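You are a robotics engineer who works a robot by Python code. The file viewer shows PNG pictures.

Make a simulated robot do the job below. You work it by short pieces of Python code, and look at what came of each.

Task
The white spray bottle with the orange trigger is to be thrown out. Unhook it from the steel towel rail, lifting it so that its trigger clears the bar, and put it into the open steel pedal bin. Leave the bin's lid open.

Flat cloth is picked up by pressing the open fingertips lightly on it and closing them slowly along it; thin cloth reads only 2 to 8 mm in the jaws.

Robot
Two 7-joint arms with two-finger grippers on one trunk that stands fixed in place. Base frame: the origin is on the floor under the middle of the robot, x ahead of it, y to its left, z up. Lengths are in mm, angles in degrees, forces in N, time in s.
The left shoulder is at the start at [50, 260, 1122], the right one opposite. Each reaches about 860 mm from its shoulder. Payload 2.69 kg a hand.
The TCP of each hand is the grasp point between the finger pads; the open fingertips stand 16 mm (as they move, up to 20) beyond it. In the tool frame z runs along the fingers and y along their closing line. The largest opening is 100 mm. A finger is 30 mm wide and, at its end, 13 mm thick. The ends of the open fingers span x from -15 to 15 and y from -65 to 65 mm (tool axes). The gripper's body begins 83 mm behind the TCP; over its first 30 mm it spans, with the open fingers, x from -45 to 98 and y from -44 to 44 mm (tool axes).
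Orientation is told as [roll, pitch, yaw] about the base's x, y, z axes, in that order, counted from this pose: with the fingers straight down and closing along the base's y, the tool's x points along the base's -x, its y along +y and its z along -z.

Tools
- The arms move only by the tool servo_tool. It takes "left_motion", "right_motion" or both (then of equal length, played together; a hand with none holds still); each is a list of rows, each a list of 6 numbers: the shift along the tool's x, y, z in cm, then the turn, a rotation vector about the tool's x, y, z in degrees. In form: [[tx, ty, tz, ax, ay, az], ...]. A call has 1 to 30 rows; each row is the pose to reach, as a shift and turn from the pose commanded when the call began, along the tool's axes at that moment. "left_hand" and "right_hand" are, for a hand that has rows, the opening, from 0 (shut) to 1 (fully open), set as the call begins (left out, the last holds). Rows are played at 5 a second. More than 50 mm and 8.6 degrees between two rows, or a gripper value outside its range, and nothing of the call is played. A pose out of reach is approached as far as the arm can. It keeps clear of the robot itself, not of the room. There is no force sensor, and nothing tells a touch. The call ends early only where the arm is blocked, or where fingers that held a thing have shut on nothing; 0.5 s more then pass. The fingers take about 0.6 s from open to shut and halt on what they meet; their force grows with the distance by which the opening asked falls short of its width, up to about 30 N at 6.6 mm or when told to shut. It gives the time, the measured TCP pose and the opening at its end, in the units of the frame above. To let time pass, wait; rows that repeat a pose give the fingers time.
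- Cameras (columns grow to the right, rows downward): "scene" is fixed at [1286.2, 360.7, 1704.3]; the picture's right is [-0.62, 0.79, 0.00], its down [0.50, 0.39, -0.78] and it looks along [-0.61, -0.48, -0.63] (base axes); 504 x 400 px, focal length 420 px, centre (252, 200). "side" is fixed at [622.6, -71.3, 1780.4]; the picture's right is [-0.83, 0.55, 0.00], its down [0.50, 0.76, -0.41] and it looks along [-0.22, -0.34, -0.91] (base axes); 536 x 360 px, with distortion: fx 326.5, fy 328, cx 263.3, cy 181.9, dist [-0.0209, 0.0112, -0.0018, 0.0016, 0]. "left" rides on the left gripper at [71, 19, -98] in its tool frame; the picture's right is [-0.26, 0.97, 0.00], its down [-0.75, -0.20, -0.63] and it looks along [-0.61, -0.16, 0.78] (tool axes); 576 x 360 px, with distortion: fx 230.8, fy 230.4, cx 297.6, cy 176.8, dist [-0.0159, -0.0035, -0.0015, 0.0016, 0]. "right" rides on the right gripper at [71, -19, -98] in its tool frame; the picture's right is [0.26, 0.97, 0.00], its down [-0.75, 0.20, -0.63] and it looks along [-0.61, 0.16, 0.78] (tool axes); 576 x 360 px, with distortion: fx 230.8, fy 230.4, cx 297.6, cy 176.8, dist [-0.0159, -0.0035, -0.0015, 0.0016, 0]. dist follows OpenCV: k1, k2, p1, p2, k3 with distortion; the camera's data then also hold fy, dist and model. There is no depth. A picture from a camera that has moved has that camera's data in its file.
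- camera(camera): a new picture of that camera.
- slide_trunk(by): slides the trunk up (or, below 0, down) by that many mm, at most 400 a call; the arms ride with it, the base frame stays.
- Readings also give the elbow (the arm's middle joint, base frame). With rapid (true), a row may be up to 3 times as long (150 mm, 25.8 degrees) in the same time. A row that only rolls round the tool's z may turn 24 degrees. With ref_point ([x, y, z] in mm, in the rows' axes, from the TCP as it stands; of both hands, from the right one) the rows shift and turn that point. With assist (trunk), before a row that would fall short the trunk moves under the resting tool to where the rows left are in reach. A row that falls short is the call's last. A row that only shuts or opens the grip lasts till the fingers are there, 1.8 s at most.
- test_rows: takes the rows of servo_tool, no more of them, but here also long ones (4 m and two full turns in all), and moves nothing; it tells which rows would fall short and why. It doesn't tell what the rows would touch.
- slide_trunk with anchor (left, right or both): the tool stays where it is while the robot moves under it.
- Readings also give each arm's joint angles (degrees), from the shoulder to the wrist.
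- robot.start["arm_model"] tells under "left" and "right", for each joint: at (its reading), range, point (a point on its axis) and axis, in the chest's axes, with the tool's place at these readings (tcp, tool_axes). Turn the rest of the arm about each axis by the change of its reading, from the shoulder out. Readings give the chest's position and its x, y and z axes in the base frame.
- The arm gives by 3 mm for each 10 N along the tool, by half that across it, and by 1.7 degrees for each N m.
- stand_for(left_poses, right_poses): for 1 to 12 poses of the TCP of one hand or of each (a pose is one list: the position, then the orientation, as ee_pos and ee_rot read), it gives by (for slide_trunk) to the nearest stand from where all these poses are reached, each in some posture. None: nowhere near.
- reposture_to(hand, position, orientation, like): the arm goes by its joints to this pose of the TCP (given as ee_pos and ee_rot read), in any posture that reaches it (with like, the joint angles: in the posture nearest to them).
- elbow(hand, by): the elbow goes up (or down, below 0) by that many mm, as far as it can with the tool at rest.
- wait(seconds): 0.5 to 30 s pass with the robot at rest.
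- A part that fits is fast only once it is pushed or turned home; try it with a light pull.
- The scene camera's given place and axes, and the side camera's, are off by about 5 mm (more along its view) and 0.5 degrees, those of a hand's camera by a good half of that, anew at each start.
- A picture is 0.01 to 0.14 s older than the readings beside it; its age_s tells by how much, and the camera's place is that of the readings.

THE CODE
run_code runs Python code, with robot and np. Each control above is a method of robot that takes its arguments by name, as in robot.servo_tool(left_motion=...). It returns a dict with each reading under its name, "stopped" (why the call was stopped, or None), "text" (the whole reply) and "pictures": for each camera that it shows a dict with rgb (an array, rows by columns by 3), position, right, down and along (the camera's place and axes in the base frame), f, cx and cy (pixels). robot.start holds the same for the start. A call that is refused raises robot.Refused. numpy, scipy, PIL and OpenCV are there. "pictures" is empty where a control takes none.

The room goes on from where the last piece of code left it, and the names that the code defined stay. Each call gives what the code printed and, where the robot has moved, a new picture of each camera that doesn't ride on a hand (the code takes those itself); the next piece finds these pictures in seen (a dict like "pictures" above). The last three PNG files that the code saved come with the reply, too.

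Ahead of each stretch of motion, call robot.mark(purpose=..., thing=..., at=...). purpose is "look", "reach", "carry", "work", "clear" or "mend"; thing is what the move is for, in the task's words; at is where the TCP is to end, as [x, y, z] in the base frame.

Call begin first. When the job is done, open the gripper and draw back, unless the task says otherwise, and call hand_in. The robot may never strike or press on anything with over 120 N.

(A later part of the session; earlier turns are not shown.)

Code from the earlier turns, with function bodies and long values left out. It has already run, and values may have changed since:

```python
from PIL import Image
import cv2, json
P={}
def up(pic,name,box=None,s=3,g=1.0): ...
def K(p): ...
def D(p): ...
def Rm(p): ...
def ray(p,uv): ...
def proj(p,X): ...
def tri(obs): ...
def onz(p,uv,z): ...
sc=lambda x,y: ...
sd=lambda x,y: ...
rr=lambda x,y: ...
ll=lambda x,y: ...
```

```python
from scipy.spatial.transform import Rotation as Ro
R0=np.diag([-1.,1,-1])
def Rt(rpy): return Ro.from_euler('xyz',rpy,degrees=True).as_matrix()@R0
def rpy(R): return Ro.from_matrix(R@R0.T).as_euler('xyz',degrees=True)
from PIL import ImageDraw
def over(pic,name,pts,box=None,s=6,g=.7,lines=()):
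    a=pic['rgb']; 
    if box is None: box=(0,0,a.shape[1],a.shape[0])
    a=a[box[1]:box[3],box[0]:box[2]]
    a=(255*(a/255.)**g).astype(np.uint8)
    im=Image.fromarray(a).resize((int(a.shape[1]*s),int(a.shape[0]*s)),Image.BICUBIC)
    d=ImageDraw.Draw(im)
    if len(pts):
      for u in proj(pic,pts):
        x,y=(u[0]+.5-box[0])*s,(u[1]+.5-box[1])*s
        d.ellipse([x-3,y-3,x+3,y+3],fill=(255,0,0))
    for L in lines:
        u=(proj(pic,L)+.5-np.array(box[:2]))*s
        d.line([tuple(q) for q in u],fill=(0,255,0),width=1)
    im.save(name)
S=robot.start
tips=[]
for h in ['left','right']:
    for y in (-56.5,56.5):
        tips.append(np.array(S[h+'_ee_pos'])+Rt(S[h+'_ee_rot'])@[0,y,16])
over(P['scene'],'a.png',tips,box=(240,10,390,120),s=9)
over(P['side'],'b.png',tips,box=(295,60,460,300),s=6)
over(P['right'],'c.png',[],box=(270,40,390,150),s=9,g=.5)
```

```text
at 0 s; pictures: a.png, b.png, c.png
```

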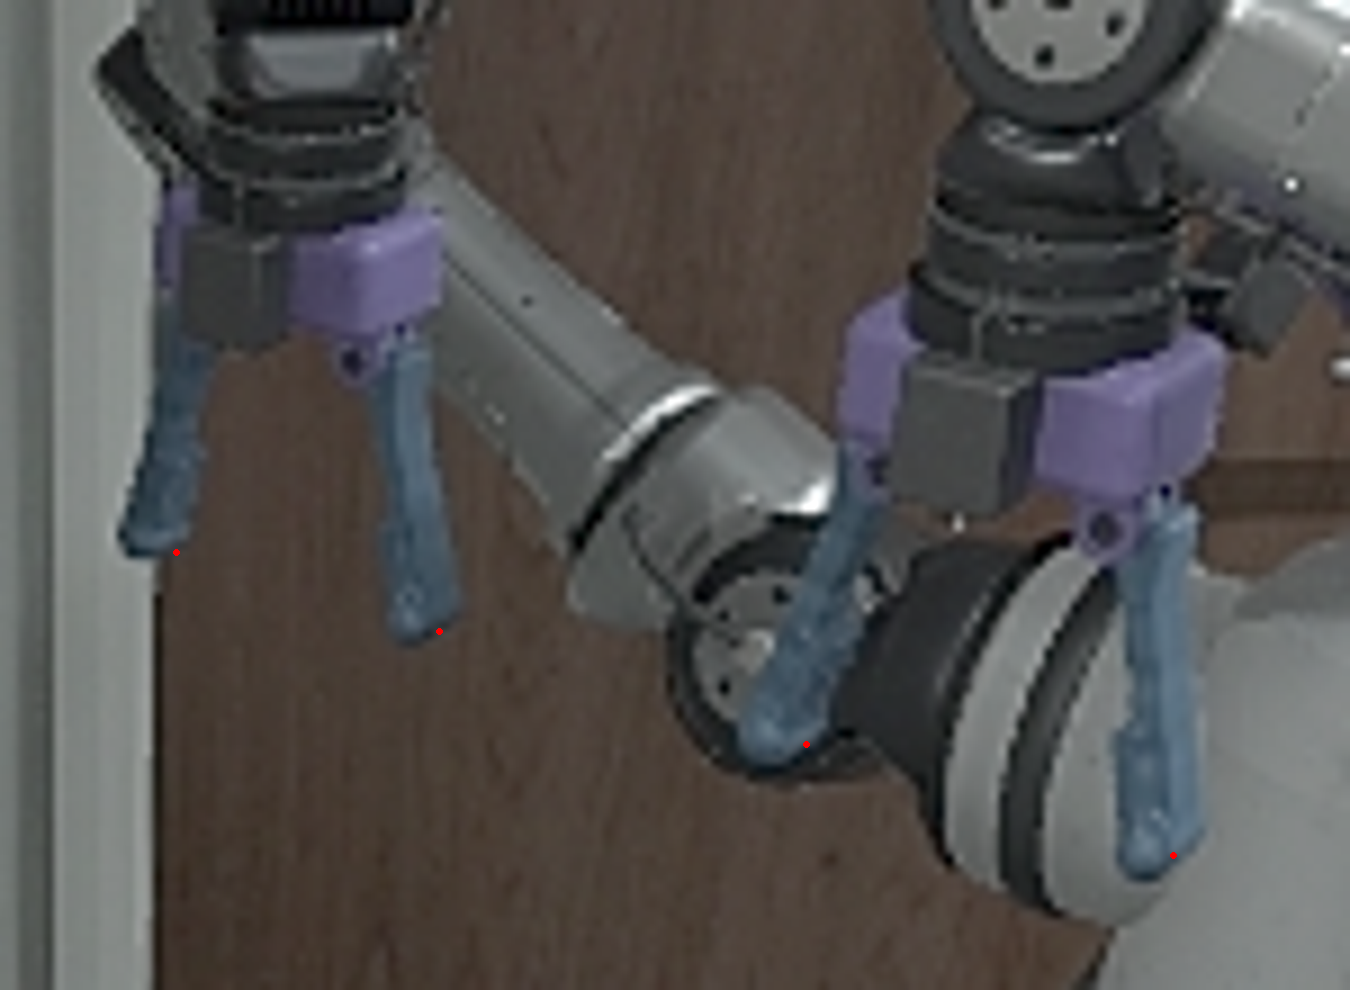

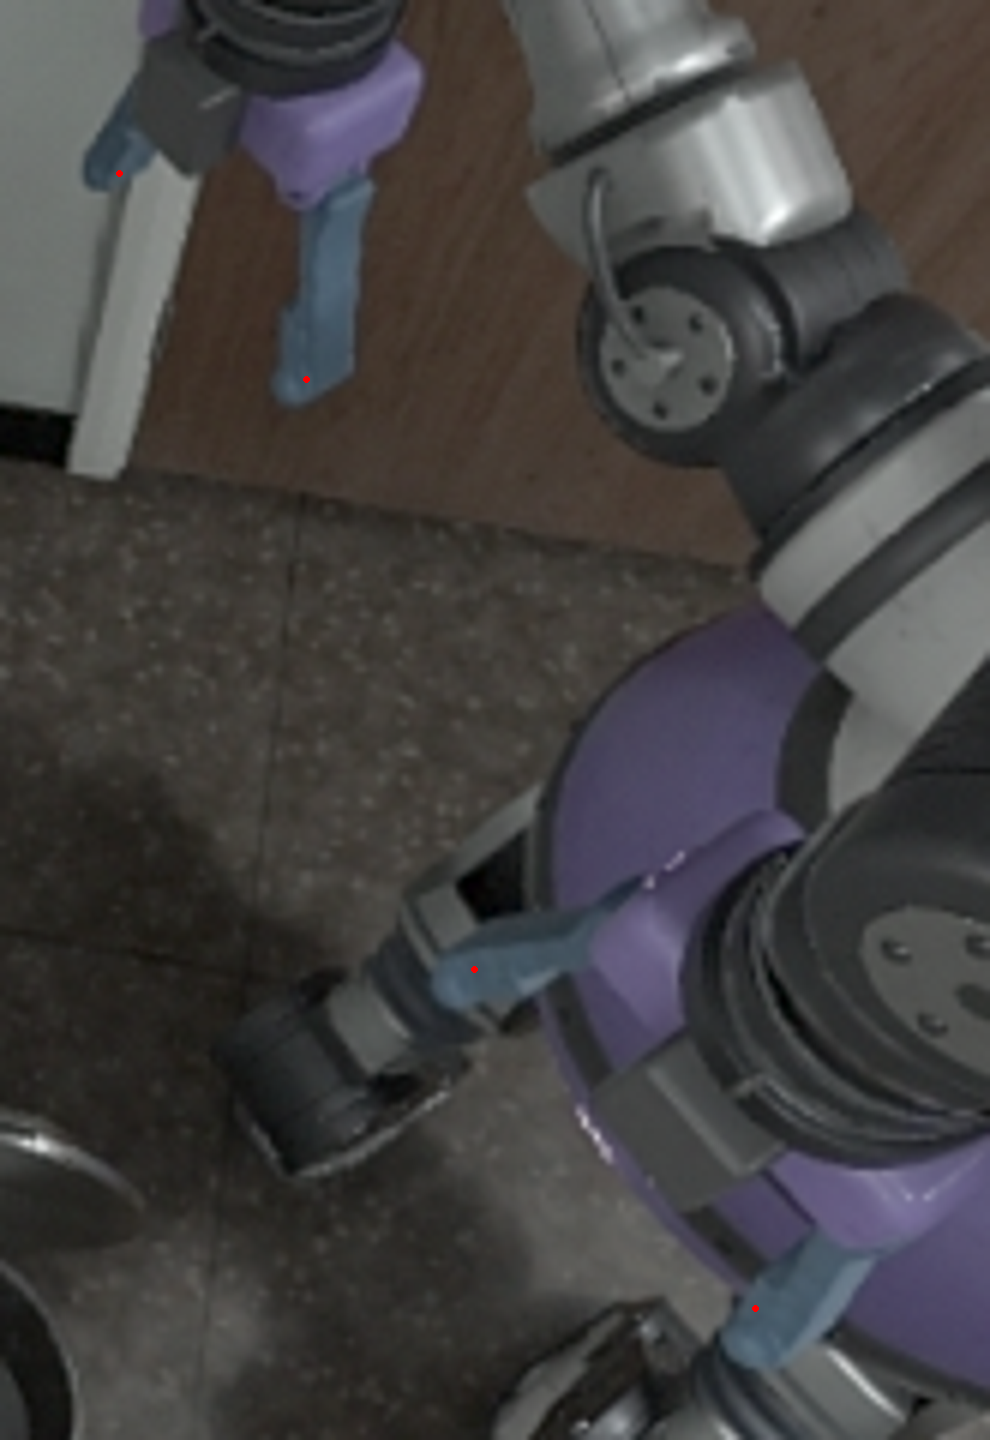

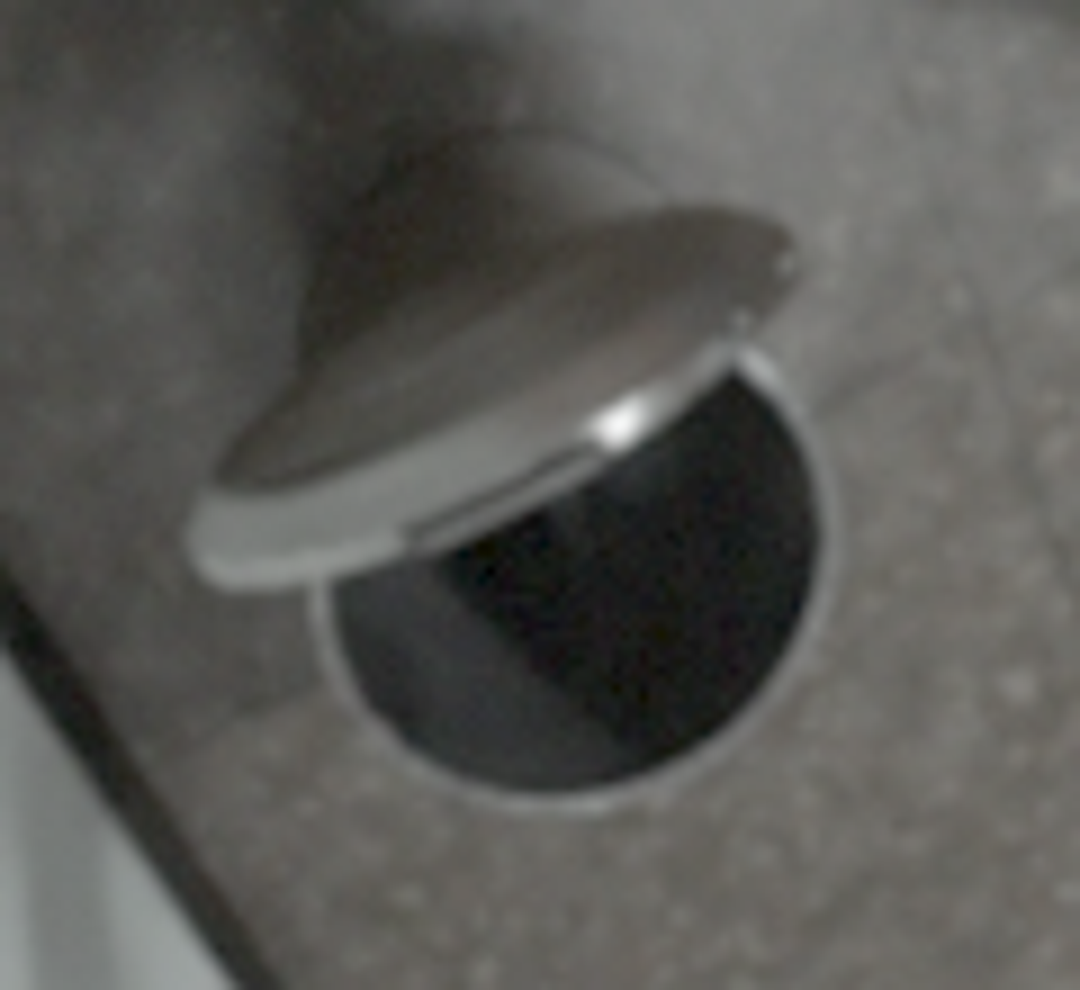

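```python
from scipy.optimize import least_squares
def adj(p,v):
    q=dict(p); R=Rm(p); U,_,Vt=np.linalg.svd(R); R=U@Vt
    R2=Ro.from_rotvec(np.radians(v[3:6])).as_matrix()@R
    q['position']=np.array(p['position'])+R.T@v[:3]; q['right'],q['down'],q['along']=R2; return q
def cr(x,y,bx,by,s): return np.array([bx+x/s-.5,by+y/s-.5])
Sc=lambda x,y:('scene',cr(x,y,140,60,11)); Sd=lambda x,y:('side',cr(x,y,150,60,11)); Rr=lambda x,y:('right',cr(x,y,0,100,6)); Ll=lambda x,y:('left',cr(x,y,0,0,2))
pts={'nozzle':[Sc(757,298),Sd(1055,410),Rr(677,645)],
'trig':[Sc(667,487),Sd(937,555),Rr(755,495)],
'toprear':[Sc(470,225),Sd(685,268),Rr(305,922)],
'railend':[Sc(415,645),Sd(445,985),Ll(183,497)],
'rose':[Sc(165,615),Sd(172,860),Ll(158,525)],
'barcode':[Sc(450,990),Sd(682,930),Ll(171,325)],
'tail':[Sc(400,352),Sd(607,400)],
'ltr':[Sc(615,852),Sd(875,858),Ll(133,308)],
'lbr':[Sc(590,1035),Sd(848,975),Ll(177,287)],
'lidc':[('scene',cr(398,318,220,235,8)),('side',cr(530,278,235,230,10))],
'hinge1':[('scene',cr(333,522,220,235,8)),('side',cr(428,350,235,230,10)),('left',cr(428,510,210,0,10))],
'hinge2':[('scene',cr(448,518,220,235,8)),('side',cr(578,382,235,230,10)),('left',cr(495,340,210,0,10))],
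'lever':[('side',cr(390,830,235,230,10)),('left',cr(868,530,210,0,10))],
'cab':[Ll(1047,52),('right',cr(962,1040-720,0,0,2))],
'corner':[Ll(745,330),('right',cr(675,1135-720,0,0,2))],
}
known=[(tips[2],'scene',cr(157,548,240,10,9)),(tips[3],'scene',cr(424,630,240,10,9)),(tips[0],'scene',cr(785,748,240,10,9)),(tips[1],'scene',cr(1160,860,240,10,9)),
(tips[2],'side',cr(113,175,295,60,6)),(tips[3],'side',cr(310,385,295,60,6))]
rim=[('scene',cr(x,y,220,235,8)) for x,y in [(165,730),(200,610),(280,543),(540,550),(630,630),(668,740),(630,865),(540,935),(430,957),(300,925),(205,840)]]+\
[('side',cr(x,y,235,230,10)) for x,y in [(158,640),(190,510),(280,400),(370,360),(660,460),(730,650),(710,770),(620,895),(460,955),(280,900),(190,790)]]+\
[('left',cr(x,y,210,0,10)) for x,y in [(430,600),(480,760),(600,875),(740,902),(900,840),(1000,700),(1020,560),(965,395),(860,290),(720,247),(580,280)]]+\
[('right',cr(x,y,270,40,9)) for x,y in [(322,620),(380,730),(480,790),(580,802),(720,745),(805,630),(828,530),(800,420)]]
bar=[Rr(0,460),Rr(300,650),Rr(620,830),Rr(760,910),Sd(755,20),Sd(700,190),Sd(600,470),Sd(500,790),Sc(420,100),Sc(417,450),Ll(10,446),Ll(100,474),('side',cr(718,5,0,0,3)),('scene',cr(535,142,0,0,3))]
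names=list(pts); cams=['scene','side','left','right']
X0=np.concatenate([np.zeros(24)]+[tri([(P[c],uv) for c,uv in pts[n]])[0] for n in names]+[[530,-270,300,120],[45]])
def res(x):
    Q={c:adj(P[c],x[6*i:6*i+6]) for i,c in enumerate(cams)}
    r=[]
    for i,c in enumerate(cams):
        k=1 if i<2 else .55
        r+=list(x[6*i:6*i+6]/(k*np.array([4,4,7,.35,.35,.35])))
    for j,n in enumerate(names):
        for c,uv in pts[n]: r+=list((proj(Q[c],x[24+3*j:27+3*j])[0]-uv)/.6)
    for X,c,uv in known: r+=list((proj(Q[c],X)[0]-uv)/1.)
    cx,cy,cz,rad,ang=x[-5:]
    for c,uv in rim:
        X=onz(Q[c],uv,cz); r.append((np.hypot(X[0]-cx,X[1]-cy)-rad)/3)
    e=x[24+3*names.index('railend'):][:3]; u=np.array([np.cos(np.radians(ang)),np.sin(np.radians(ang)),0])
    for c,uv in bar:
        o,d=ray(Q[c],uv); n=np.cross(d,u); n/=np.linalg.norm(n); r.append((o-e)@n/1.5)
    return np.array(r)
so=least_squares(res,X0,loss='soft_l1'); x=so.x
Q={c:adj(P[c],x[6*i:6*i+6]) for i,c in enumerate(cams)}
CAL={c:x[6*i:6*i+6].copy() for i,c in enumerate(cams)}
np.set_printoptions(suppress=True,precision=2)
print(CAL); print('bin',x[-5:], 'rms',np.sqrt((so.fun**2).mean()))
F={n:x[24+3*j:27+3*j] for j,n in enumerate(names)}
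ang=x[-1]; U=np.array([np.cos(np.radians(ang)),np.sin(np.radians(ang)),0]); N=np.array([-U[1],U[0],0]); Z=np.array([0,0,1.])
for n in names: print(n,F[n],'u,n,z',np.array([U,N,Z])@(F[n]-F['railend']),[ (proj(Q[c],F[n])[0]-uv).round(1).tolist() for c,uv in pts[n]])
```

```text
{'scene': array([-1.32, -0.48,  1.87,  0.04, -0.43,  0.29]), 'side': array([ 1.99, -2.17,  5.47, -0.05,  0.1 , -0.2 ]), 'left': array([ 1.02,  0.49,  3.16, -0.05, -0.07,  0.14]), 'right': array([-0.93, -0.18, -2.01, -0.01,  0.07,  0.03])}
bin [ 497.09 -147.77  335.97  120.01   45.46] rms 0.44674034627758835
nozzle [ 376.7  -519.67 1141.88] u,n,z [-152.5   100.44   22.91] [[0.2, 0.2], [0.1, 0.2], [-0.1, 0.0]]
trig [ 399.21 -541.79 1085.66] u,n,z [-152.48   68.88  -33.31] [[-0.4, -0.1], [-0.1, -0.7], [0.3, -0.1]]
toprear [ 433.2  -576.21 1168.27] u,n,z [-153.16   20.52   49.3 ] [[0.0, -0.1], [0.0, 0.6], [-0.1, 0.0]]
railend [ 555.26 -481.44 1118.97] u,n,z [0. 0. 0.] [[-0.4, -0.2], [-0.4, 0.4], [-0.2, -0.1]]
rose [ 587.07 -541.55 1120.59] u,n,z [-20.54 -64.84   1.62] [[-0.1, -0.1], [0.2, -0.6], [0.4, 0.0]]
barcode [ 472.28 -577.79  931.09] u,n,z [-126.88   -8.44 -187.88] [[-0.0, 0.4], [0.3, -0.2], [-0.0, 0.2]]
tail [ 455.43 -584.01 1134.79] u,n,z [-143.13   -0.8    15.82] [[0.6, 0.2], [-0.3, -0.2]]
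ltr [ 427.94 -544.11  973.3 ] u,n,z [-133.98   46.79 -145.67] [[0.3, 0.2], [-0.1, -0.2], [0.0, 0.0]]
lbr [ 438.61 -552.67  910.68] u,n,z [-132.6    33.17 -208.29] [[-0.0, -0.3], [-0.1, -0.2], [0.2, -0.1]]
lidc [ 401.75 -234.6   475.58] u,n,z [  68.25  282.55 -643.39] [[0.0, 0.0], [-0.0, -0.0]]
hinge1 [ 434.61 -248.28  343.88] u,n,z [  81.55  249.53 -775.09] [[-0.7, -0.2], [0.2, 0.4], [0.0, -0.2]]
hinge2 [ 388.45 -205.18  333.78] u,n,z [  79.89  312.66 -785.19] [[0.4, -0.0], [-0.5, 0.0], [-0.1, -0.0]]
lever [ 543.58 -103.48   21.58] u,n,z [  261.19   273.44 -1097.39] [[0.1, 0.3], [-0.4, 0.0]]
cab [683.88 965.16  79.92] u,n,z [ 1121.26   923.01 -1039.05] [[-0.0, 0.0], [0.0, -0.0]]
corner [1309.68  219.58  102.92] u,n,z [ 1028.81   -45.99 -1016.05] [[-0.0, 0.2], [0.1, -0.2]]
at 0 s; pictures: none, as the robot has not moved
```

```python
O=F['railend']-152.7*U; print(O,U,N)
def W(u,n,z): return O+u*U+n*N+z*Z
def rect(pic,name,u=0,nr=(-90,150),zr=(-250,80),s=4,g=.8):
    nn,zz=np.meshgrid(np.arange(nr[0],nr[1],1/s),np.arange(zr[1],zr[0],-1/s))
    X=O+u*U+nn[...,None]*N+zz[...,None]*Z
    uv=proj(pic,X.reshape(-1,3)).reshape(*nn.shape,2).astype(np.float32)
    a=cv2.remap(pic['rgb'],uv[...,0],uv[...,1],cv2.INTER_CUBIC)
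    im=Image.fromarray((255*(a/255.)**g).astype(np.uint8)); d=ImageDraw.Draw(im)
    for n in range(-200,400,20):
        d.text(((n-nr[0])*s,2),str(n),fill=(255,255,0))
        for z in range(-400,200,20):
            x,y=(n-nr[0])*s,(zr[1]-z)*s; d.ellipse([x-1,y-1,x+1,y+1],fill=(0,255,255))
    for z in range(-400,200,20): d.text((2,(zr[1]-z)*s),str(z),fill=(255,255,0))
    x,y=-nr[0]*s,zr[1]*s; d.ellipse([x-8*s,y-8*s,x+8*s,y+8*s],outline=(255,0,0))
    im.save(name)
rect(Q['scene'],'a.png'); rect(Q['side'],'b.png')
over(Q['left'],'c.png',[],box=(0,115,130,285),s=7,g=.5)
```

```text
[ 448.15 -590.27 1118.97] [0.7  0.71 0.  ] [-0.71  0.7   0.  ]
at 0 s; pictures: a.png, b.png, c.png
```

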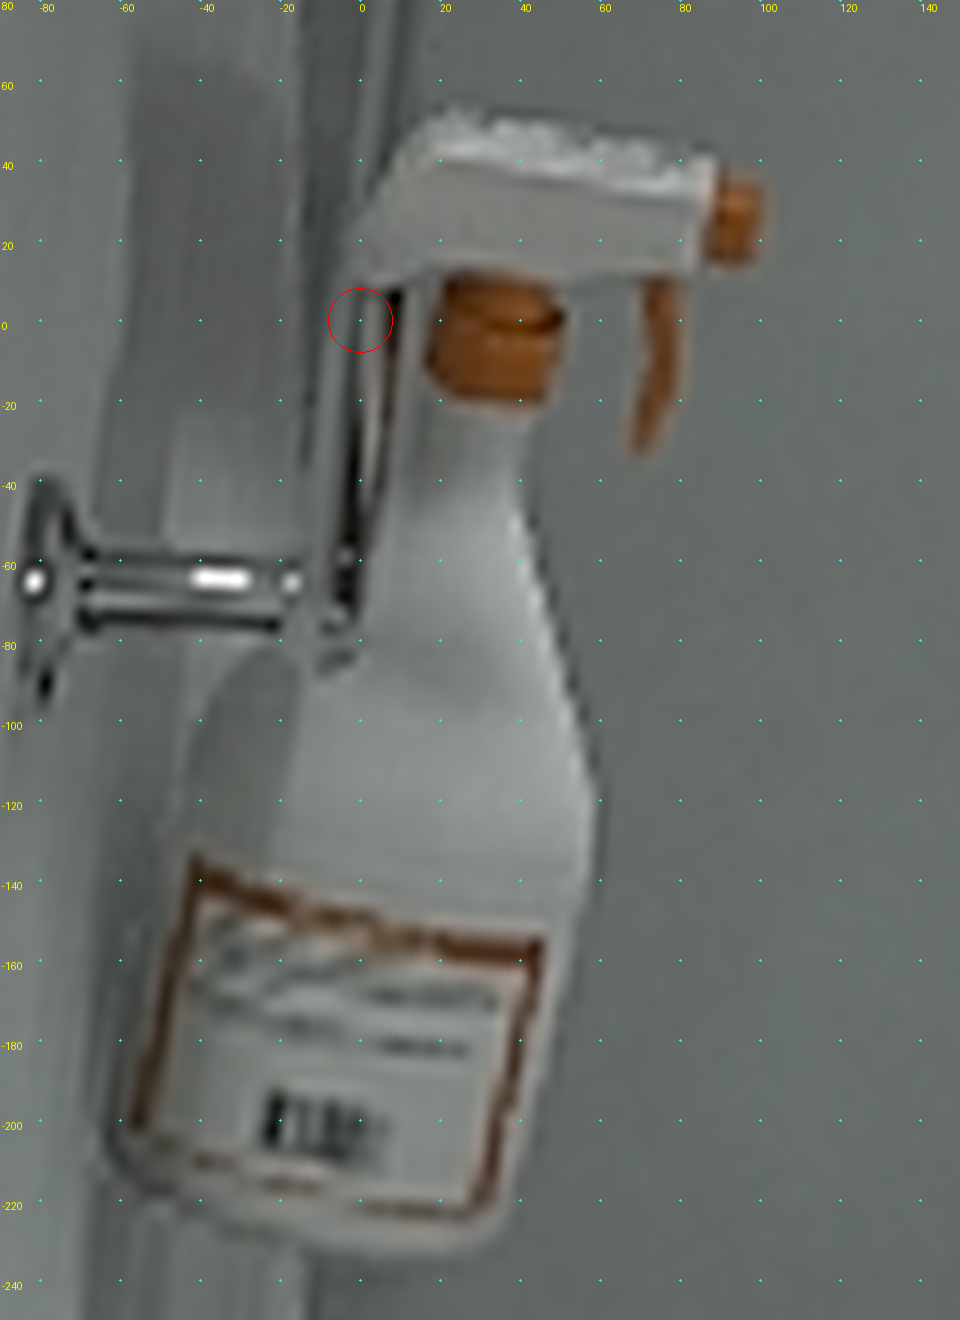

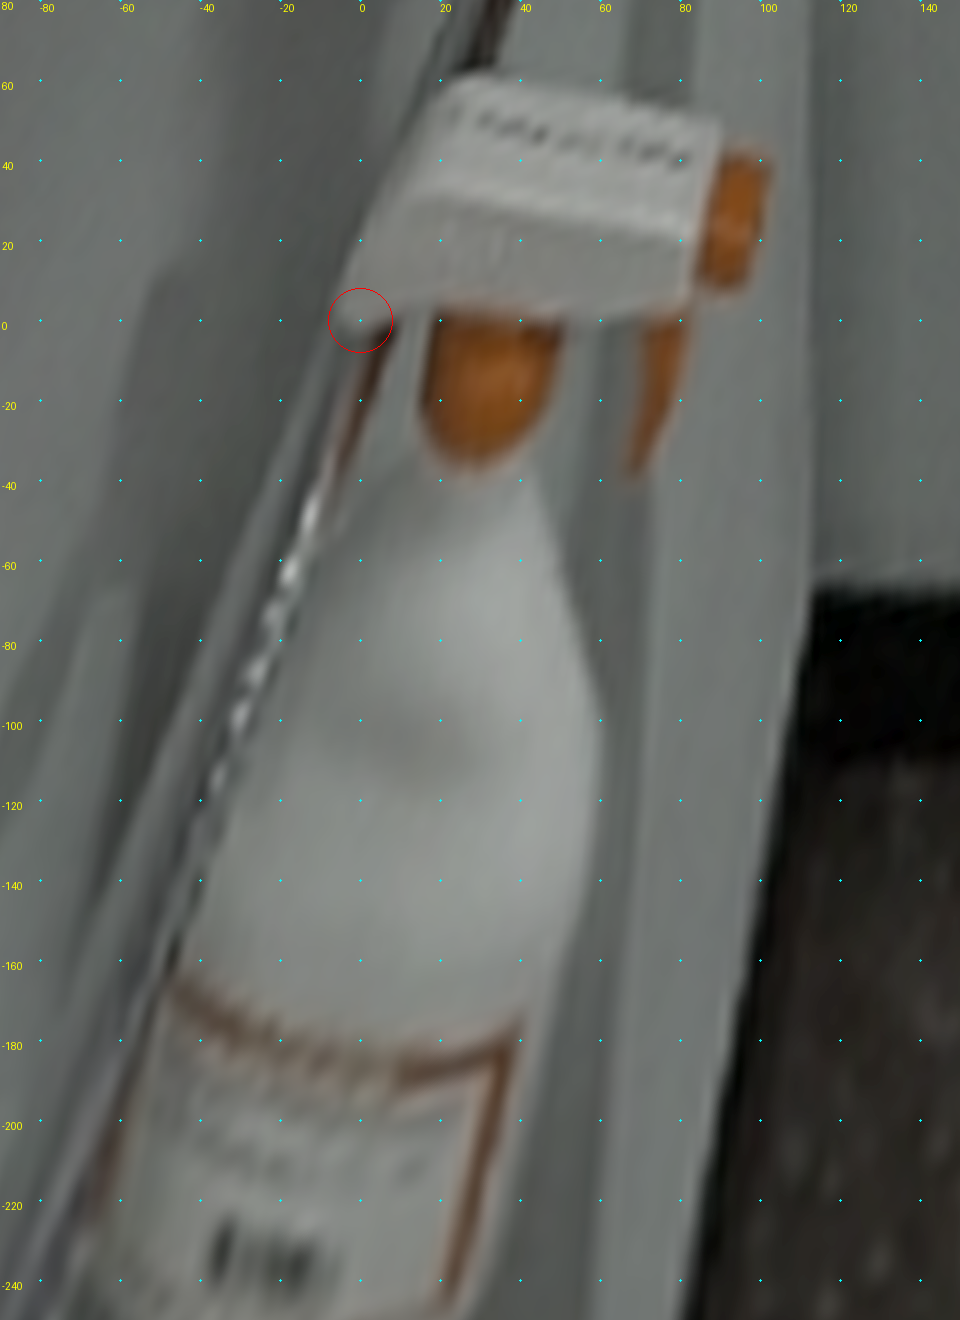

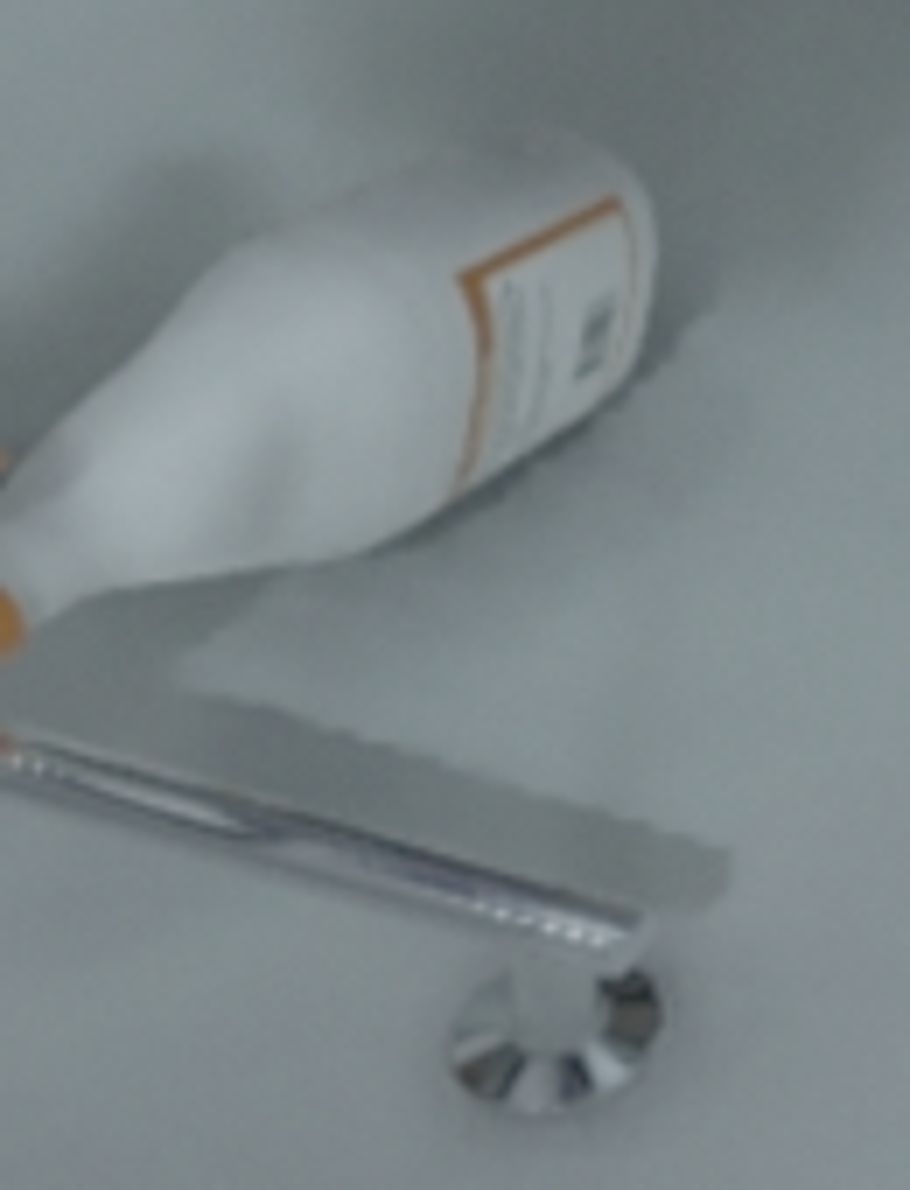

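```python
AM=S['arm_model']['right']
def fk(q,cz=1121.7):
    R=np.eye(3);t=np.zeros(3);ps=[]
    for i in range(7):
        p=np.array(AM['point'][i]);a=np.array(AM['axis'][i]);a=a/np.linalg.norm(a)
        ps.append(R@p+t)
        Ri=Ro.from_rotvec(a*np.radians(q[i]-AM['at'][i])).as_matrix()
        t=R@(p-Ri@p)+t;R=R@Ri
    off=np.array([0,0,cz])
    return R@AM['tcp']+t+off,R@np.array(AM['tool_axes']).T,np.array(ps)+off
def Rg(t,yaw=0):
    t=np.radians(t); z=-np.cos(t)*Z-np.sin(t)*N; xx=np.cos(t)*N-np.sin(t)*Z
    return Ro.from_euler('z',yaw,degrees=True).as_matrix()@np.array([xx,np.cross(z,xx),z]).T
def rows(p0,Rc,poses):
    return [list(map(float,np.r_[Rc.T@(p-p0)/10,np.degrees(Ro.from_matrix(Rc.T@R).as_rotvec())])) for p,R in poses]
pc=np.array(S['right_ee_pos']);Rc=Rt(S['right_ee_rot'])
BIN=np.array([497.1,-147.8,336.])
G=W(0,42,27); RG=Rg(18)
print(G,rpy(RG))
r=robot.test_rows(right_motion=rows(pc,Rc,[(G-80*RG[:,2],RG),(G,RG),(G+60*Z+30*N,RG),(G+60*Z+120*N,RG),(np.r_[BIN[:2],950],Rg(6)),(np.r_[BIN[:2],600],Rg(6)),(np.r_[BIN[:2],480],Rg(6))]))
print(r)
for z in (260,280,300,330):
    print(z,robot.stand_for(right_poses=[[*map(float,BIN[:2]),z,*map(float,rpy(Rg(6)))]])['text'])
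# lid geometry
lidpts=[('scene',cr(x,y,220,235,8)) for x,y in [(135,340),(170,235),(260,160),(420,133),(560,160),(640,240),(655,300),(610,400),(500,475),(300,495),(190,440)]]+[('side',cr(x,y,235,230,10)) for x,y in [(235,182),(330,160),(450,165),(600,195),(740,245),(835,320),(780,372),(300,270)]]+[('left',cr(x,y,210,0,10)) for x,y in [(200,750),(240,570),(320,410),(430,230),(530,90)]]
def lres(v):
    c=v[:3];a,b=np.radians(v[3:5]);n=np.array([np.cos(a)*np.cos(b),np.sin(a)*np.cos(b),np.sin(b)]);e1=np.cross(Z,n);e1/=np.linalg.norm(e1);e2=np.cross(n,e1)
    th=np.linspace(0,2*np.pi,2000);C=c+v[5]*(np.outer(np.cos(th),e1)+np.outer(np.sin(th),e2))
    pr={k:proj(Q[k],C) for k in ['scene','side','left']}
    return [np.linalg.norm(pr[k]-uv,axis=1).min() for k,uv in lidpts]
sl=least_squares(lres,[*F['lidc'],45,5,125],diff_step=1e-3);print(sl.x,np.abs(sl.fun).max())
```

```text
[ 418.21 -560.81 1145.97] [  0.   -18.   -44.54]
{'stopped': None, 'text': 'right hand would fall short: row 5, 6, 7 (row 5: joint 1, 2 at its end (1 is at the shoulder); short by 24.0 mm and 1.0 degrees; another posture of the arm reaches the last pose; with assist the robot looks for a place from which the rows are in reach)', 'right hand would fall short': 'row 5, 6, 7 (row 5: joint 1, 2 at its end (1 is at the shoulder); short by 24.0 mm and 1.0 degrees; another posture of the arm reaches the last pose; with assist the robot looks for a place from which the rows are in reach)', 'pictures': {}}
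260 by: None
280 by: None
300 by: None
330 by: None
[ 400.77 -236.76  470.26   42.48    3.66  124.15] 0.9565595074675117
at 0 s; pictures: scene, side
```

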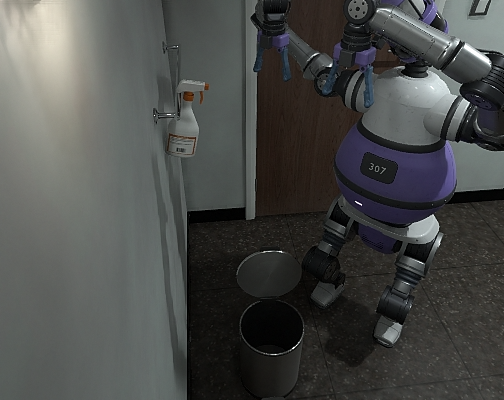

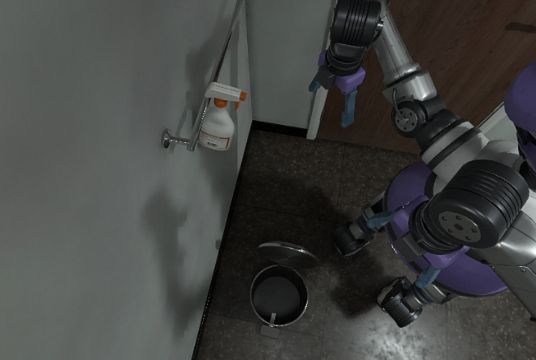

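```python
lo,hi=np.array(AM['range']).T
def swiv(ps):
    s,e,w=ps[1],ps[3],ps[5];a=(w-s)/np.linalg.norm(w-s);dn=-Z-(-Z@a)*a;dn/=np.linalg.norm(dn);out=np.cross(dn,a)
    v=e-s;return np.degrees(np.arctan2(v@out,v@dn))
def ik(p,R,q0,cz=1121.7,sw=None,w=0.01):
    def f(q):
        t,Rq,ps=fk(q,cz)
        r=list(t-p)+list(3*np.degrees(Ro.from_matrix(R.T@Rq).as_rotvec()))+list(w*(q-q0))
        if sw is not None:r.append(.3*((swiv(ps)-sw+180)%360-180))
        return r
    s=least_squares(f,np.clip(q0,lo+.01,hi-.01),bounds=(lo,hi));return s.x,np.linalg.norm(s.fun[:6])
q0=np.array(S['right_joint angles']);print(swiv(fk(q0)[2]))
for t in (18,30,45):
  for sw in (40,70,90,110,130):
    for qi in (q0,np.array([120,60,-80,90,-40,100,-90.])):
        q,e=ik(G,Rg(t),qi,sw=sw);print(t,sw,q.round(0),round(e,1),fk(q)[2][3].round(0),round(swiv(fk(q)[2])))
for t,yaw in ((0,0),(6,0),(15,45),(30,55)):
  for z in (270,300,330,360,400,450,500):
    print(t,yaw,z,robot.stand_for(right_poses=[[*map(float,BIN[:2]),z,*map(float,rpy(Rg(t,yaw)))]])['text'])
```

```text
89.6186460011467
18 40 [ -66.  100.  102.   95.  -99.  115. -126.] 0.7 [ 118. -582. 1157.] 67
18 40 [ 113.   80.  -77.   96.  -99.  115. -126.] 1.1 [ 118. -582. 1155.] 67
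18 70 [ -51.  100.   85.   95.  -97.  113. -125.] 0.0 [ 111. -582. 1168.] 71
18 70 [ 126.   80.  -92.   95.  -97.  113. -125.] 0.0 [ 112. -582. 1166.] 70
18 90 [  -4.  109.   25.   95.  -84.   98. -125.] 0.0 [  75. -570. 1235.] 90
18 90 [ 170.   74. -145.   95.  -87.  102. -125.] 0.3 [  84. -575. 1217.] 85
18 110 [   5.  123.    4.   95.  -70.   84. -129.] 0.0 [  55. -536. 1303.] 110
18 110 [ 170.   74. -146.   95.  -87.  102. -125.] 1.4 [  84. -574. 1220.] 86
18 130 [   4.  137.   -9.   95.  -56.   70. -136.] 0.0 [  55. -486. 1363.] 130
18 130 [ 170.   73. -146.   95.  -86.  101. -125.] 2.6 [  85. -573. 1223.] 86
30 40 [ -66.   96.  101.  106. -106.  109. -123.] 0.5 [  96. -586. 1146.] 68
30 40 [  72.   81.  -32.  106. -112.  115. -126.] 0.9 [ 117. -584. 1118.] 60
30 70 [ -45.   96.   79.  106. -105.  107. -123.] 0.0 [  90. -586. 1156.] 71
30 70 [ 126.   84.  -91.  106. -106.  108. -123.] 0.0 [  93. -586. 1152.] 70
30 90 [  10.  107.   13.  106.  -93.   92. -120.] 0.0 [  52. -574. 1226.] 90
30 90 [ 170.   81. -140.  106. -101.  102. -121.] 0.6 [  76. -584. 1180.] 78
30 110 [  13.  123.   -3.  106.  -81.   76. -121.] 0.0 [  29. -537. 1300.] 110
30 110 [ 170.   81. -141.  105. -100.  102. -121.] 1.6 [  76. -584. 1182.] 78
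30 130 [  10.  139.  -13.  106.  -68.   60. -126.] 0.0 [  27. -482. 1366.] 130
30 130 [ 170.   81. -141.  105. -100.  102. -121.] 2.5 [  77. -584. 1184.] 79
45 40 [  38.   73.    5.  117. -131.  115. -130.] 0.6 [ 124. -577. 1061.] 51
45 40 [  38.   73.    5.  117. -131.  115. -130.] 0.6 [ 124. -577. 1061.] 51
45 70 [  -0.   90.   33.  117. -118.  101. -119.] 0.1 [  67. -590. 1135.] 72
45 70 [ 114.   90.  -81.  117. -118.  101. -120.] 0.0 [  68. -590. 1133.] 71
45 90 [  27.  106.   -4.  117. -108.   86. -113.] 0.0 [  28. -578. 1210.] 90
45 90 [ 170.   89. -138.  117. -118.  101. -119.] 0.8 [  68. -590. 1136.] 72
45 110 [  21.  123.  -10.  117.  -99.   69. -109.] 0.0 [   5. -540. 1291.] 110
45 110 [ 170.   89. -138.  117. -118.  101. -119.] 1.7 [  68. -590. 1138.] 72
45 130 [  15.  139.  -17.  117.  -90.   52. -108.] 0.0 [   3. -481. 1363.] 130
45 130 [ 170.   89. -138.  117. -117.  101. -119.] 2.7 [  69. -590. 1140.] 73
0 0 270 by: None
0 0 300 by: None
0 0 330 by: None
0 0 360 by: None
0 0 400 by: None
0 0 450 by: -100.0
0 0 500 by: -100.0
6 0 270 by: None
6 0 300 by: None
6 0 330 by: None
6 0 360 by: None
6 0 400 by: -100.0
6 0 450 by: -100.0
6 0 500 by: -100.0
15 45 270 by: None
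15 45 300 by: None
15 45 330 by: None
15 45 360 by: None
15 45 400 by: -100.0
15 45 450 by: -100.0
15 45 500 by: -100.0
30 55 270 by: None
30 55 300 by: None
30 55 330 by: None
30 55 360 by: -100.0
30 55 400 by: -100.0
30 55 450 by: -100.0
30 55 500 by: -100.0
at 0 s; pictures: scene, side
```

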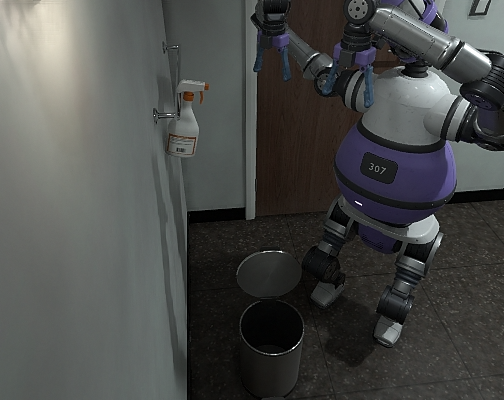

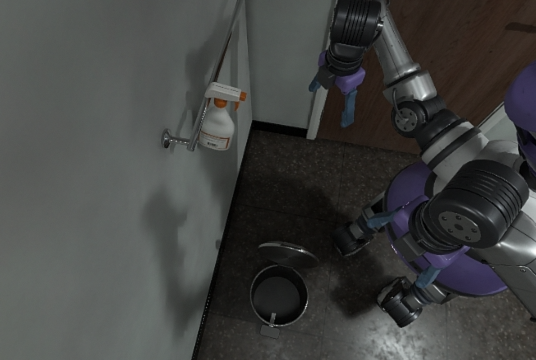

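```python
over(Q['scene'],'a.png',[],box=(285,180,455,360),s=7,g=.55)
over(Q['side'],'b.png',[],box=(315,170,475,340),s=7,g=.55)
print('rknee',tri([(Q['scene'],cr(962,790,0,0,3)),(Q['side'],cr(1038,722,0,0,3))]))
print('lknee',tri([(Q['scene'],cr(1185,915,0,0,3)),(Q['side'],cr(1210,932,0,0,3))]))
v=sl.x;LC=v[:3];a,b=np.radians(v[3:5]);Ln=np.array([np.cos(a)*np.cos(b),np.sin(a)*np.cos(b),np.sin(b)])
def dlid(X):
    d=X-(LC-10*Ln);h=d@Ln;r=np.linalg.norm(d-np.outer(h,Ln),axis=1)
    return np.hypot(np.maximum(np.abs(h)-12,0),np.maximum(r-126,0))
e1=np.cross(Z,Ln);e1/=np.linalg.norm(e1);e2=np.cross(Ln,e1)
TAB=np.array([LC+142*e2+k*e1-8*Ln for k in range(-40,41,10)])
def dl(X): return np.minimum(dlid(X),np.linalg.norm(X[:,None]-TAB,axis=2).min(1))
def clr(q,cz):
    t,R,ps=fk(q,cz)
    fa=np.linspace(ps[5]+(ps[4]-ps[5])/np.linalg.norm(ps[4]-ps[5])*320,ps[5],30)
    return dl(fa).min().round(),dl(np.linspace(ps[5],t-83*R[:,2],10)).min().round()
qn=np.array([40,10,-60,30,0,30,0.])
for t,yaw in ((6,0),(6,30),(12,15),(20,15)):
  for z in (280,300,320,350):
    for sw in (60,90,120):
        p=np.r_[BIN[:2],z]+25*N
        q,e=ik(p,Rg(t,yaw),qn,cz=942,sw=sw);print(t,yaw,z,sw,q.round(0),round(e,1),clr(q,942))
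```

```text
rknee (array([ 118.6, -166.5,  342.6]), [[-0.9, -0.0], [0.8, 0.3]])
lknee (array([110.7, 184.2, 332.7]), [[1.7, -0.2], [-1.6, -0.6]])
6 0 280 60 [ 38.   3. -75.  33.  40. -53.  86.] 0.0 (np.float64(1.0), np.float64(120.0))
6 0 280 90 [  46.    3. -104.   33.   65.  -46.   93.] 0.0 (np.float64(11.0), np.float64(120.0))
6 0 280 120 [  53.   -1. -133.   33.   91.  -38.   96.] 0.0 (np.float64(38.0), np.float64(120.0))
6 0 300 60 [ 38.   7. -74.  43.  39. -58.  90.] 0.0 (np.float64(3.0), np.float64(122.0))
6 0 300 90 [  48.    7. -104.   43.   62.  -50.   98.] 0.0 (np.float64(16.0), np.float64(122.0))
6 0 300 120 [  58.    2. -132.   43.   87.  -39.  103.] 0.0 (np.float64(49.0), np.float64(122.0))
6 0 320 60 [ 38.  10. -74.  50.  38. -62.  92.] 0.0 (np.float64(7.0), np.float64(123.0))
6 0 320 90 [  50.   10. -103.   50.   60.  -52.  102.] 0.0 (np.float64(24.0), np.float64(123.0))
6 0 320 120 [  61.    4. -132.   50.   84.  -40.  107.] 0.0 (np.float64(61.0), np.float64(123.0))
6 0 350 60 [ 38.  13. -73.  59.  38. -68.  94.] 0.0 (np.float64(7.0), np.float64(125.0))
6 0 350 90 [  53.   14. -103.   59.   59.  -56.  105.] 0.0 (np.float64(39.0), np.float64(125.0))
6 0 350 120 [  66.    7. -132.   59.   81.  -42.  112.] 0.0 (np.float64(77.0), np.float64(125.0))
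6 30 280 60 [ 37.   5. -74.  37.  40. -51.  57.] 0.0 (np.float64(0.0), np.float64(116.0))
6 30 280 90 [  46.    6. -103.   37.   63.  -44.   65.] 0.0 (np.float64(3.0), np.float64(116.0))
6 30 280 120 [  54.    1. -132.   37.   89.  -34.   69.] 0.0 (np.float64(32.0), np.float64(116.0))
6 30 300 60 [ 37.   9. -73.  46.  39. -56.  60.] 0.0 (np.float64(0.0), np.float64(117.0))
6 30 300 90 [  48.    9. -103.   46.   61.  -47.   69.] 0.0 (np.float64(9.0), np.float64(117.0))
6 30 300 120 [  58.    4. -132.   46.   84.  -36.   75.] 0.0 (np.float64(43.0), np.float64(117.0))
6 30 320 60 [ 37.  12. -73.  53.  38. -60.  62.] 0.0 (np.float64(0.0), np.float64(119.0))
6 30 320 90 [  50.   12. -103.   53.   59.  -50.   73.] 0.0 (np.float64(17.0), np.float64(119.0))
6 30 320 120 [  62.    6. -132.   53.   81.  -37.   79.] 0.0 (np.float64(54.0), np.float64(119.0))
6 30 350 60 [ 37.  15. -72.  61.  38. -65.  64.] 0.0 (np.float64(5.0), np.float64(120.0))
6 30 350 90 [  53.   16. -103.   61.   58.  -53.   76.] 0.0 (np.float64(33.0), np.float64(120.0))
6 30 350 120 [  67.    9. -132.   61.   78.  -39.   84.] 0.0 (np.float64(70.0), np.float64(120.0))
12 15 280 60 [ 36.   5. -76.  40.  31. -52.  81.] 0.0 (np.float64(0.0), np.float64(115.0))
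12 15 280 90 [  46.    5. -105.   40.   52.  -45.   91.] 0.0 (np.float64(8.0), np.float64(115.0))
12 15 280 120 [  54.    0. -134.   40.   75.  -36.   98.] 0.0 (np.float64(34.0), np.float64(115.0))
12 15 300 60 [ 36.   9. -76.  48.  30. -57.  83.] 0.0 (np.float64(0.0), np.float64(116.0))
12 15 300 90 [  48.    9. -105.   48.   50.  -49.   95.] 0.0 (np.float64(7.0), np.float64(116.0))
12 15 300 120 [  58.    3. -134.   48.   71.  -38.  103.] 0.0 (np.float64(44.0), np.float64(116.0))
12 15 320 60 [ 36.  12. -75.  55.  30. -61.  84.] 0.0 (np.float64(2.0), np.float64(118.0))
12 15 320 90 [  50.   11. -105.   55.   49.  -52.   97.] 0.0 (np.float64(16.0), np.float64(118.0))
12 15 320 120 [  62.    5. -133.   55.   69.  -40.  107.] 0.0 (np.float64(55.0), np.float64(118.0))
12 15 350 60 [ 37.  15. -75.  63.  30. -66.  86.] 0.0 (np.float64(9.0), np.float64(120.0))
12 15 350 90 [  53.   15. -105.   63.   49.  -56.  100.] 0.0 (np.float64(32.0), np.float64(120.0))
12 15 350 120 [  67.    8. -133.   63.   67.  -42.  111.] 0.0 (np.float64(71.0), np.float64(120.0))
20 15 280 60 [ 34.   6. -79.  43.  19. -53.  92.] 0.0 (np.float64(0.0), np.float64(106.0))
20 15 280 90 [  45.    5. -108.   43.   39.  -47.  105.] 0.0 (np.float64(7.0), np.float64(106.0))
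20 15 280 120 [  54.   -1. -136.   43.   59.  -39.  116.] 0.0 (np.float64(36.0), np.float64(106.0))
20 15 300 60 [ 34.   9. -79.  51.  19. -57.  93.] 0.0 (np.float64(0.0), np.float64(107.0))
20 15 300 90 [  47.    8. -108.   51.   38.  -51.  107.] 0.0 (np.float64(12.0), np.float64(107.0))
20 15 300 120 [  58.    1. -136.   51.   56.  -41.  119.] 0.0 (np.float64(42.0), np.float64(107.0))
20 15 320 60 [ 35.  12. -78.  58.  19. -61.  93.] 0.0 (np.float64(1.0), np.float64(109.0))
20 15 320 90 [  49.   11. -108.   58.   38.  -54.  108.] 0.0 (np.float64(11.0), np.float64(109.0))
20 15 320 120 [  61.    3. -136.   58.   55.  -44.  121.] 0.0 (np.float64(51.0), np.float64(109.0))
20 15 350 60 [ 36.  15. -77.  66.  20. -67.  93.] 0.0 (np.float64(12.0), np.float64(111.0))
20 15 350 90 [  52.   14. -107.   66.   38.  -59.  110.] 0.0 (np.float64(24.0), np.float64(111.0))
20 15 350 120 [  66.    6. -135.   66.   54.  -47.  124.] 0.0 (np.float64(66.0), np.float64(111.0))
at 0 s; pictures: a.png, b.png
```

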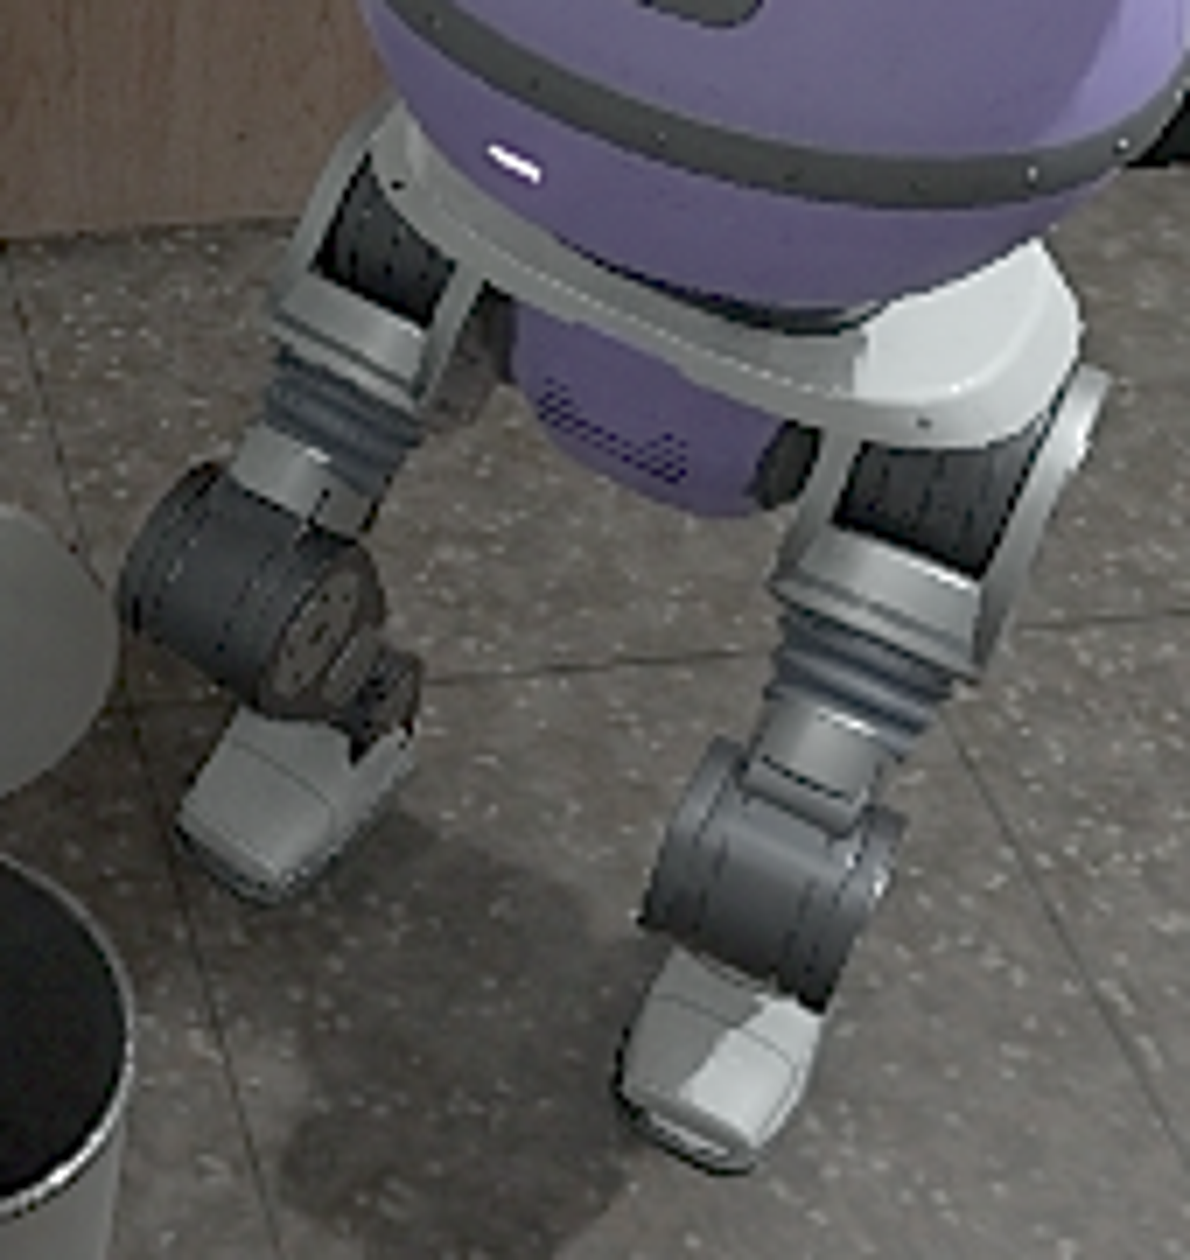

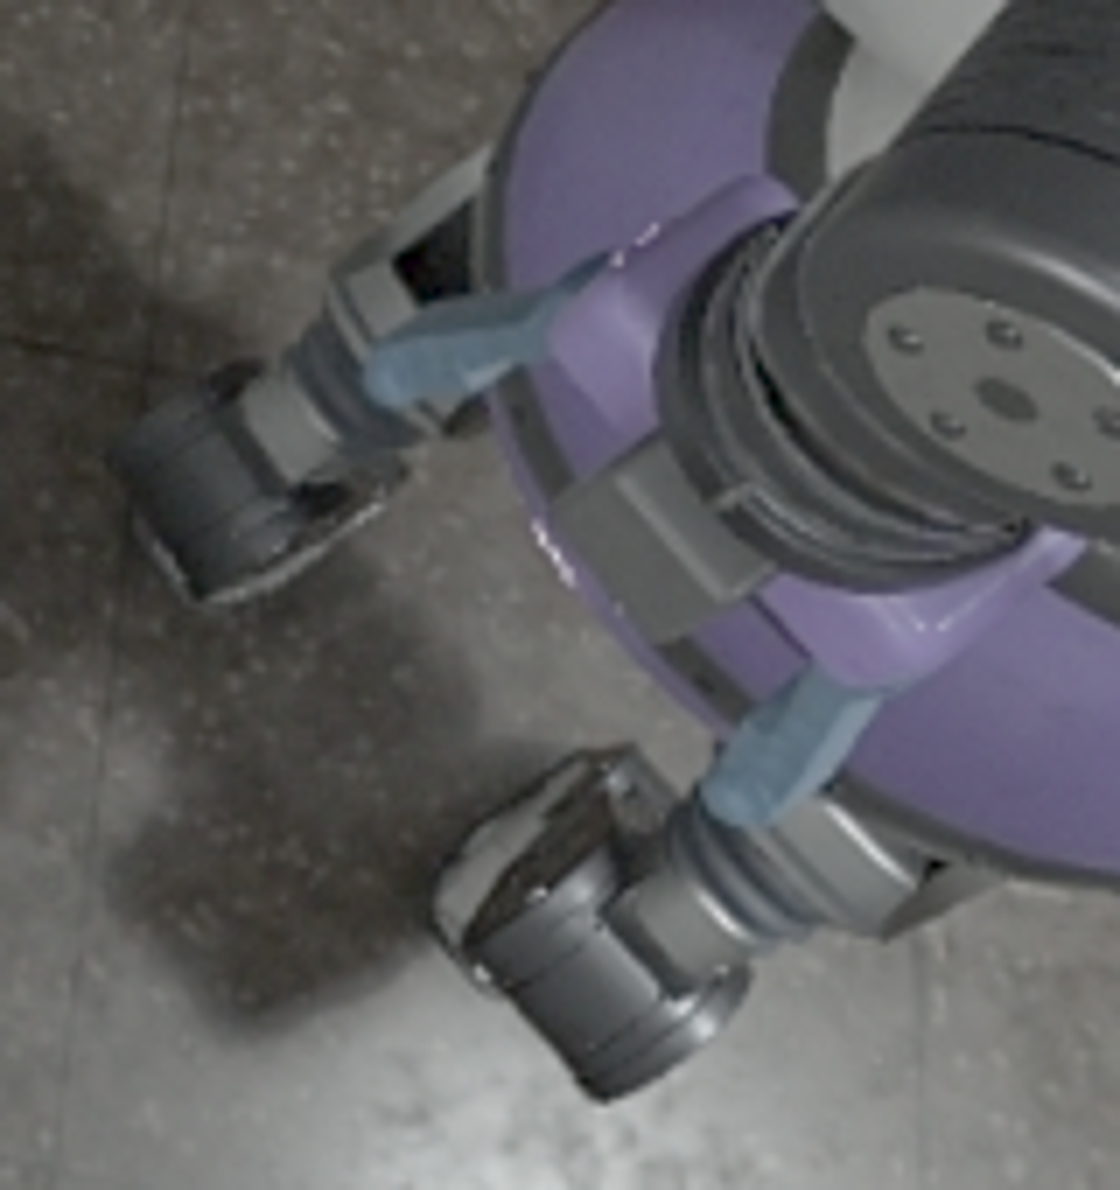

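```python
from scipy.optimize import minimize
def fa_clear(q,cz):
    t,R,ps=fk(q,cz)
    fa=np.linspace(ps[5]+(ps[4]-ps[5])/np.linalg.norm(ps[4]-ps[5])*320,ps[5],65)
    return dl(fa).min()
def bottle_pts(t,R,rel):
    # bottle axes from tool axes; rel = tool tilt minus bottle tilt
    a=np.radians(rel);dn=np.cos(a)*R[:,2]+np.sin(a)*R[:,0];fw=np.cos(a)*R[:,0]-np.sin(a)*R[:,2];y=R[:,1]
    th=np.linspace(0,2*np.pi,12,endpoint=False)
    L=[t+h*dn+52*np.cos(k)*fw+31*np.sin(k)*y for h in (150,257) for k in th]+[t+64*fw,t-40*fw]
    return np.array(L),dn
for rel in (0,8,18):
 for z in (275,290,310,330):
    def cons(q):
        t,R,ps=fk(q,942);B,dn=bottle_pts(t,R,rel)
        fg=np.array([t+R@[x,y,zz] for x in(-15,15) for y in (-48,48) for zz in (16,-60)])
        return np.r_[z-t[2],100-np.linalg.norm(np.vstack([B,fg])[:,:2]-BIN[:2],axis=1),500*(-dn[2]-np.cos(np.radians(10))),(t+R@[98,0,-83])[2]-352,q[3]-20]
    s=minimize(lambda q:-fa_clear(q,942),[58,2,-132,43,87,-39,103.],constraints={'type':'ineq','fun':cons},bounds=list(zip(lo+5,hi-5)),method='SLSQP',options={'maxiter':300})
    t,R,ps=fk(s.x,942);print(rel,z,s.success,s.x.round(0),round(-s.fun),t.round(),rpy(R).round(),round(swiv(ps)))
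```

```text
0 275 True [  50.  -10. -142.   20.  102.  -39.  167.] 62 [ 486. -106.  275.] [   9.   -3. -119.] 127
0 290 True [  51.  -11. -142.   20.  104.  -44.   81.] 77 [ 487. -105.  290.] [ -6.  -8. -34.] 127
0 310 True [  54.  -11. -142.   20.  108.  -48.   91.] 89 [ 498. -104.  310.] [ -6.  -8. -48.] 128
0 330 True [  60.   -9. -142.   30.  107.  -48.  101.] 102 [ 501. -104.  330.] [ -6.  -8. -52.] 129
8 275 True [  50.  -10. -142.   20.  105.  -40.  167.] 61 [ 481. -107.  275.] [   7.   -3. -122.] 127
8 290 True [  51.  -12. -142.   20.   98.  -47.   83.] 79 [ 482. -110.  290.] [-10. -11. -30.] 126
8 310 True [  53.  -13. -142.   20.   96.  -51.  109.] 96 [ 497. -107.  310.] [ -5. -17. -55.] 126
8 330 True [  55.  -13. -142.   20.  100.  -54.  118.] 107 [ 506. -107.  330.] [ -4. -17. -67.] 127
18 275 False [  52.   -1. -132.   28.  100.  -39.  108.] 31 [ 485. -154.  277.] [  0.  -5. -67.] 122
18 290 True [  51.  -11. -142.   20.   97.  -43.   76.] 76 [ 496. -109.  290.] [ -7. -11. -24.] 126
18 310 True [  51.  -14. -142.   20.   89.  -55.  107.] 98 [ 487. -111.  310.] [-10. -21. -47.] 124
18 330 True [  53.  -16. -142.   20.   87.  -60.  124.] 113 [ 494. -110.  330.] [ -6. -27. -63.] 124
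at 0 s; pictures: none, as the robot has not moved
```

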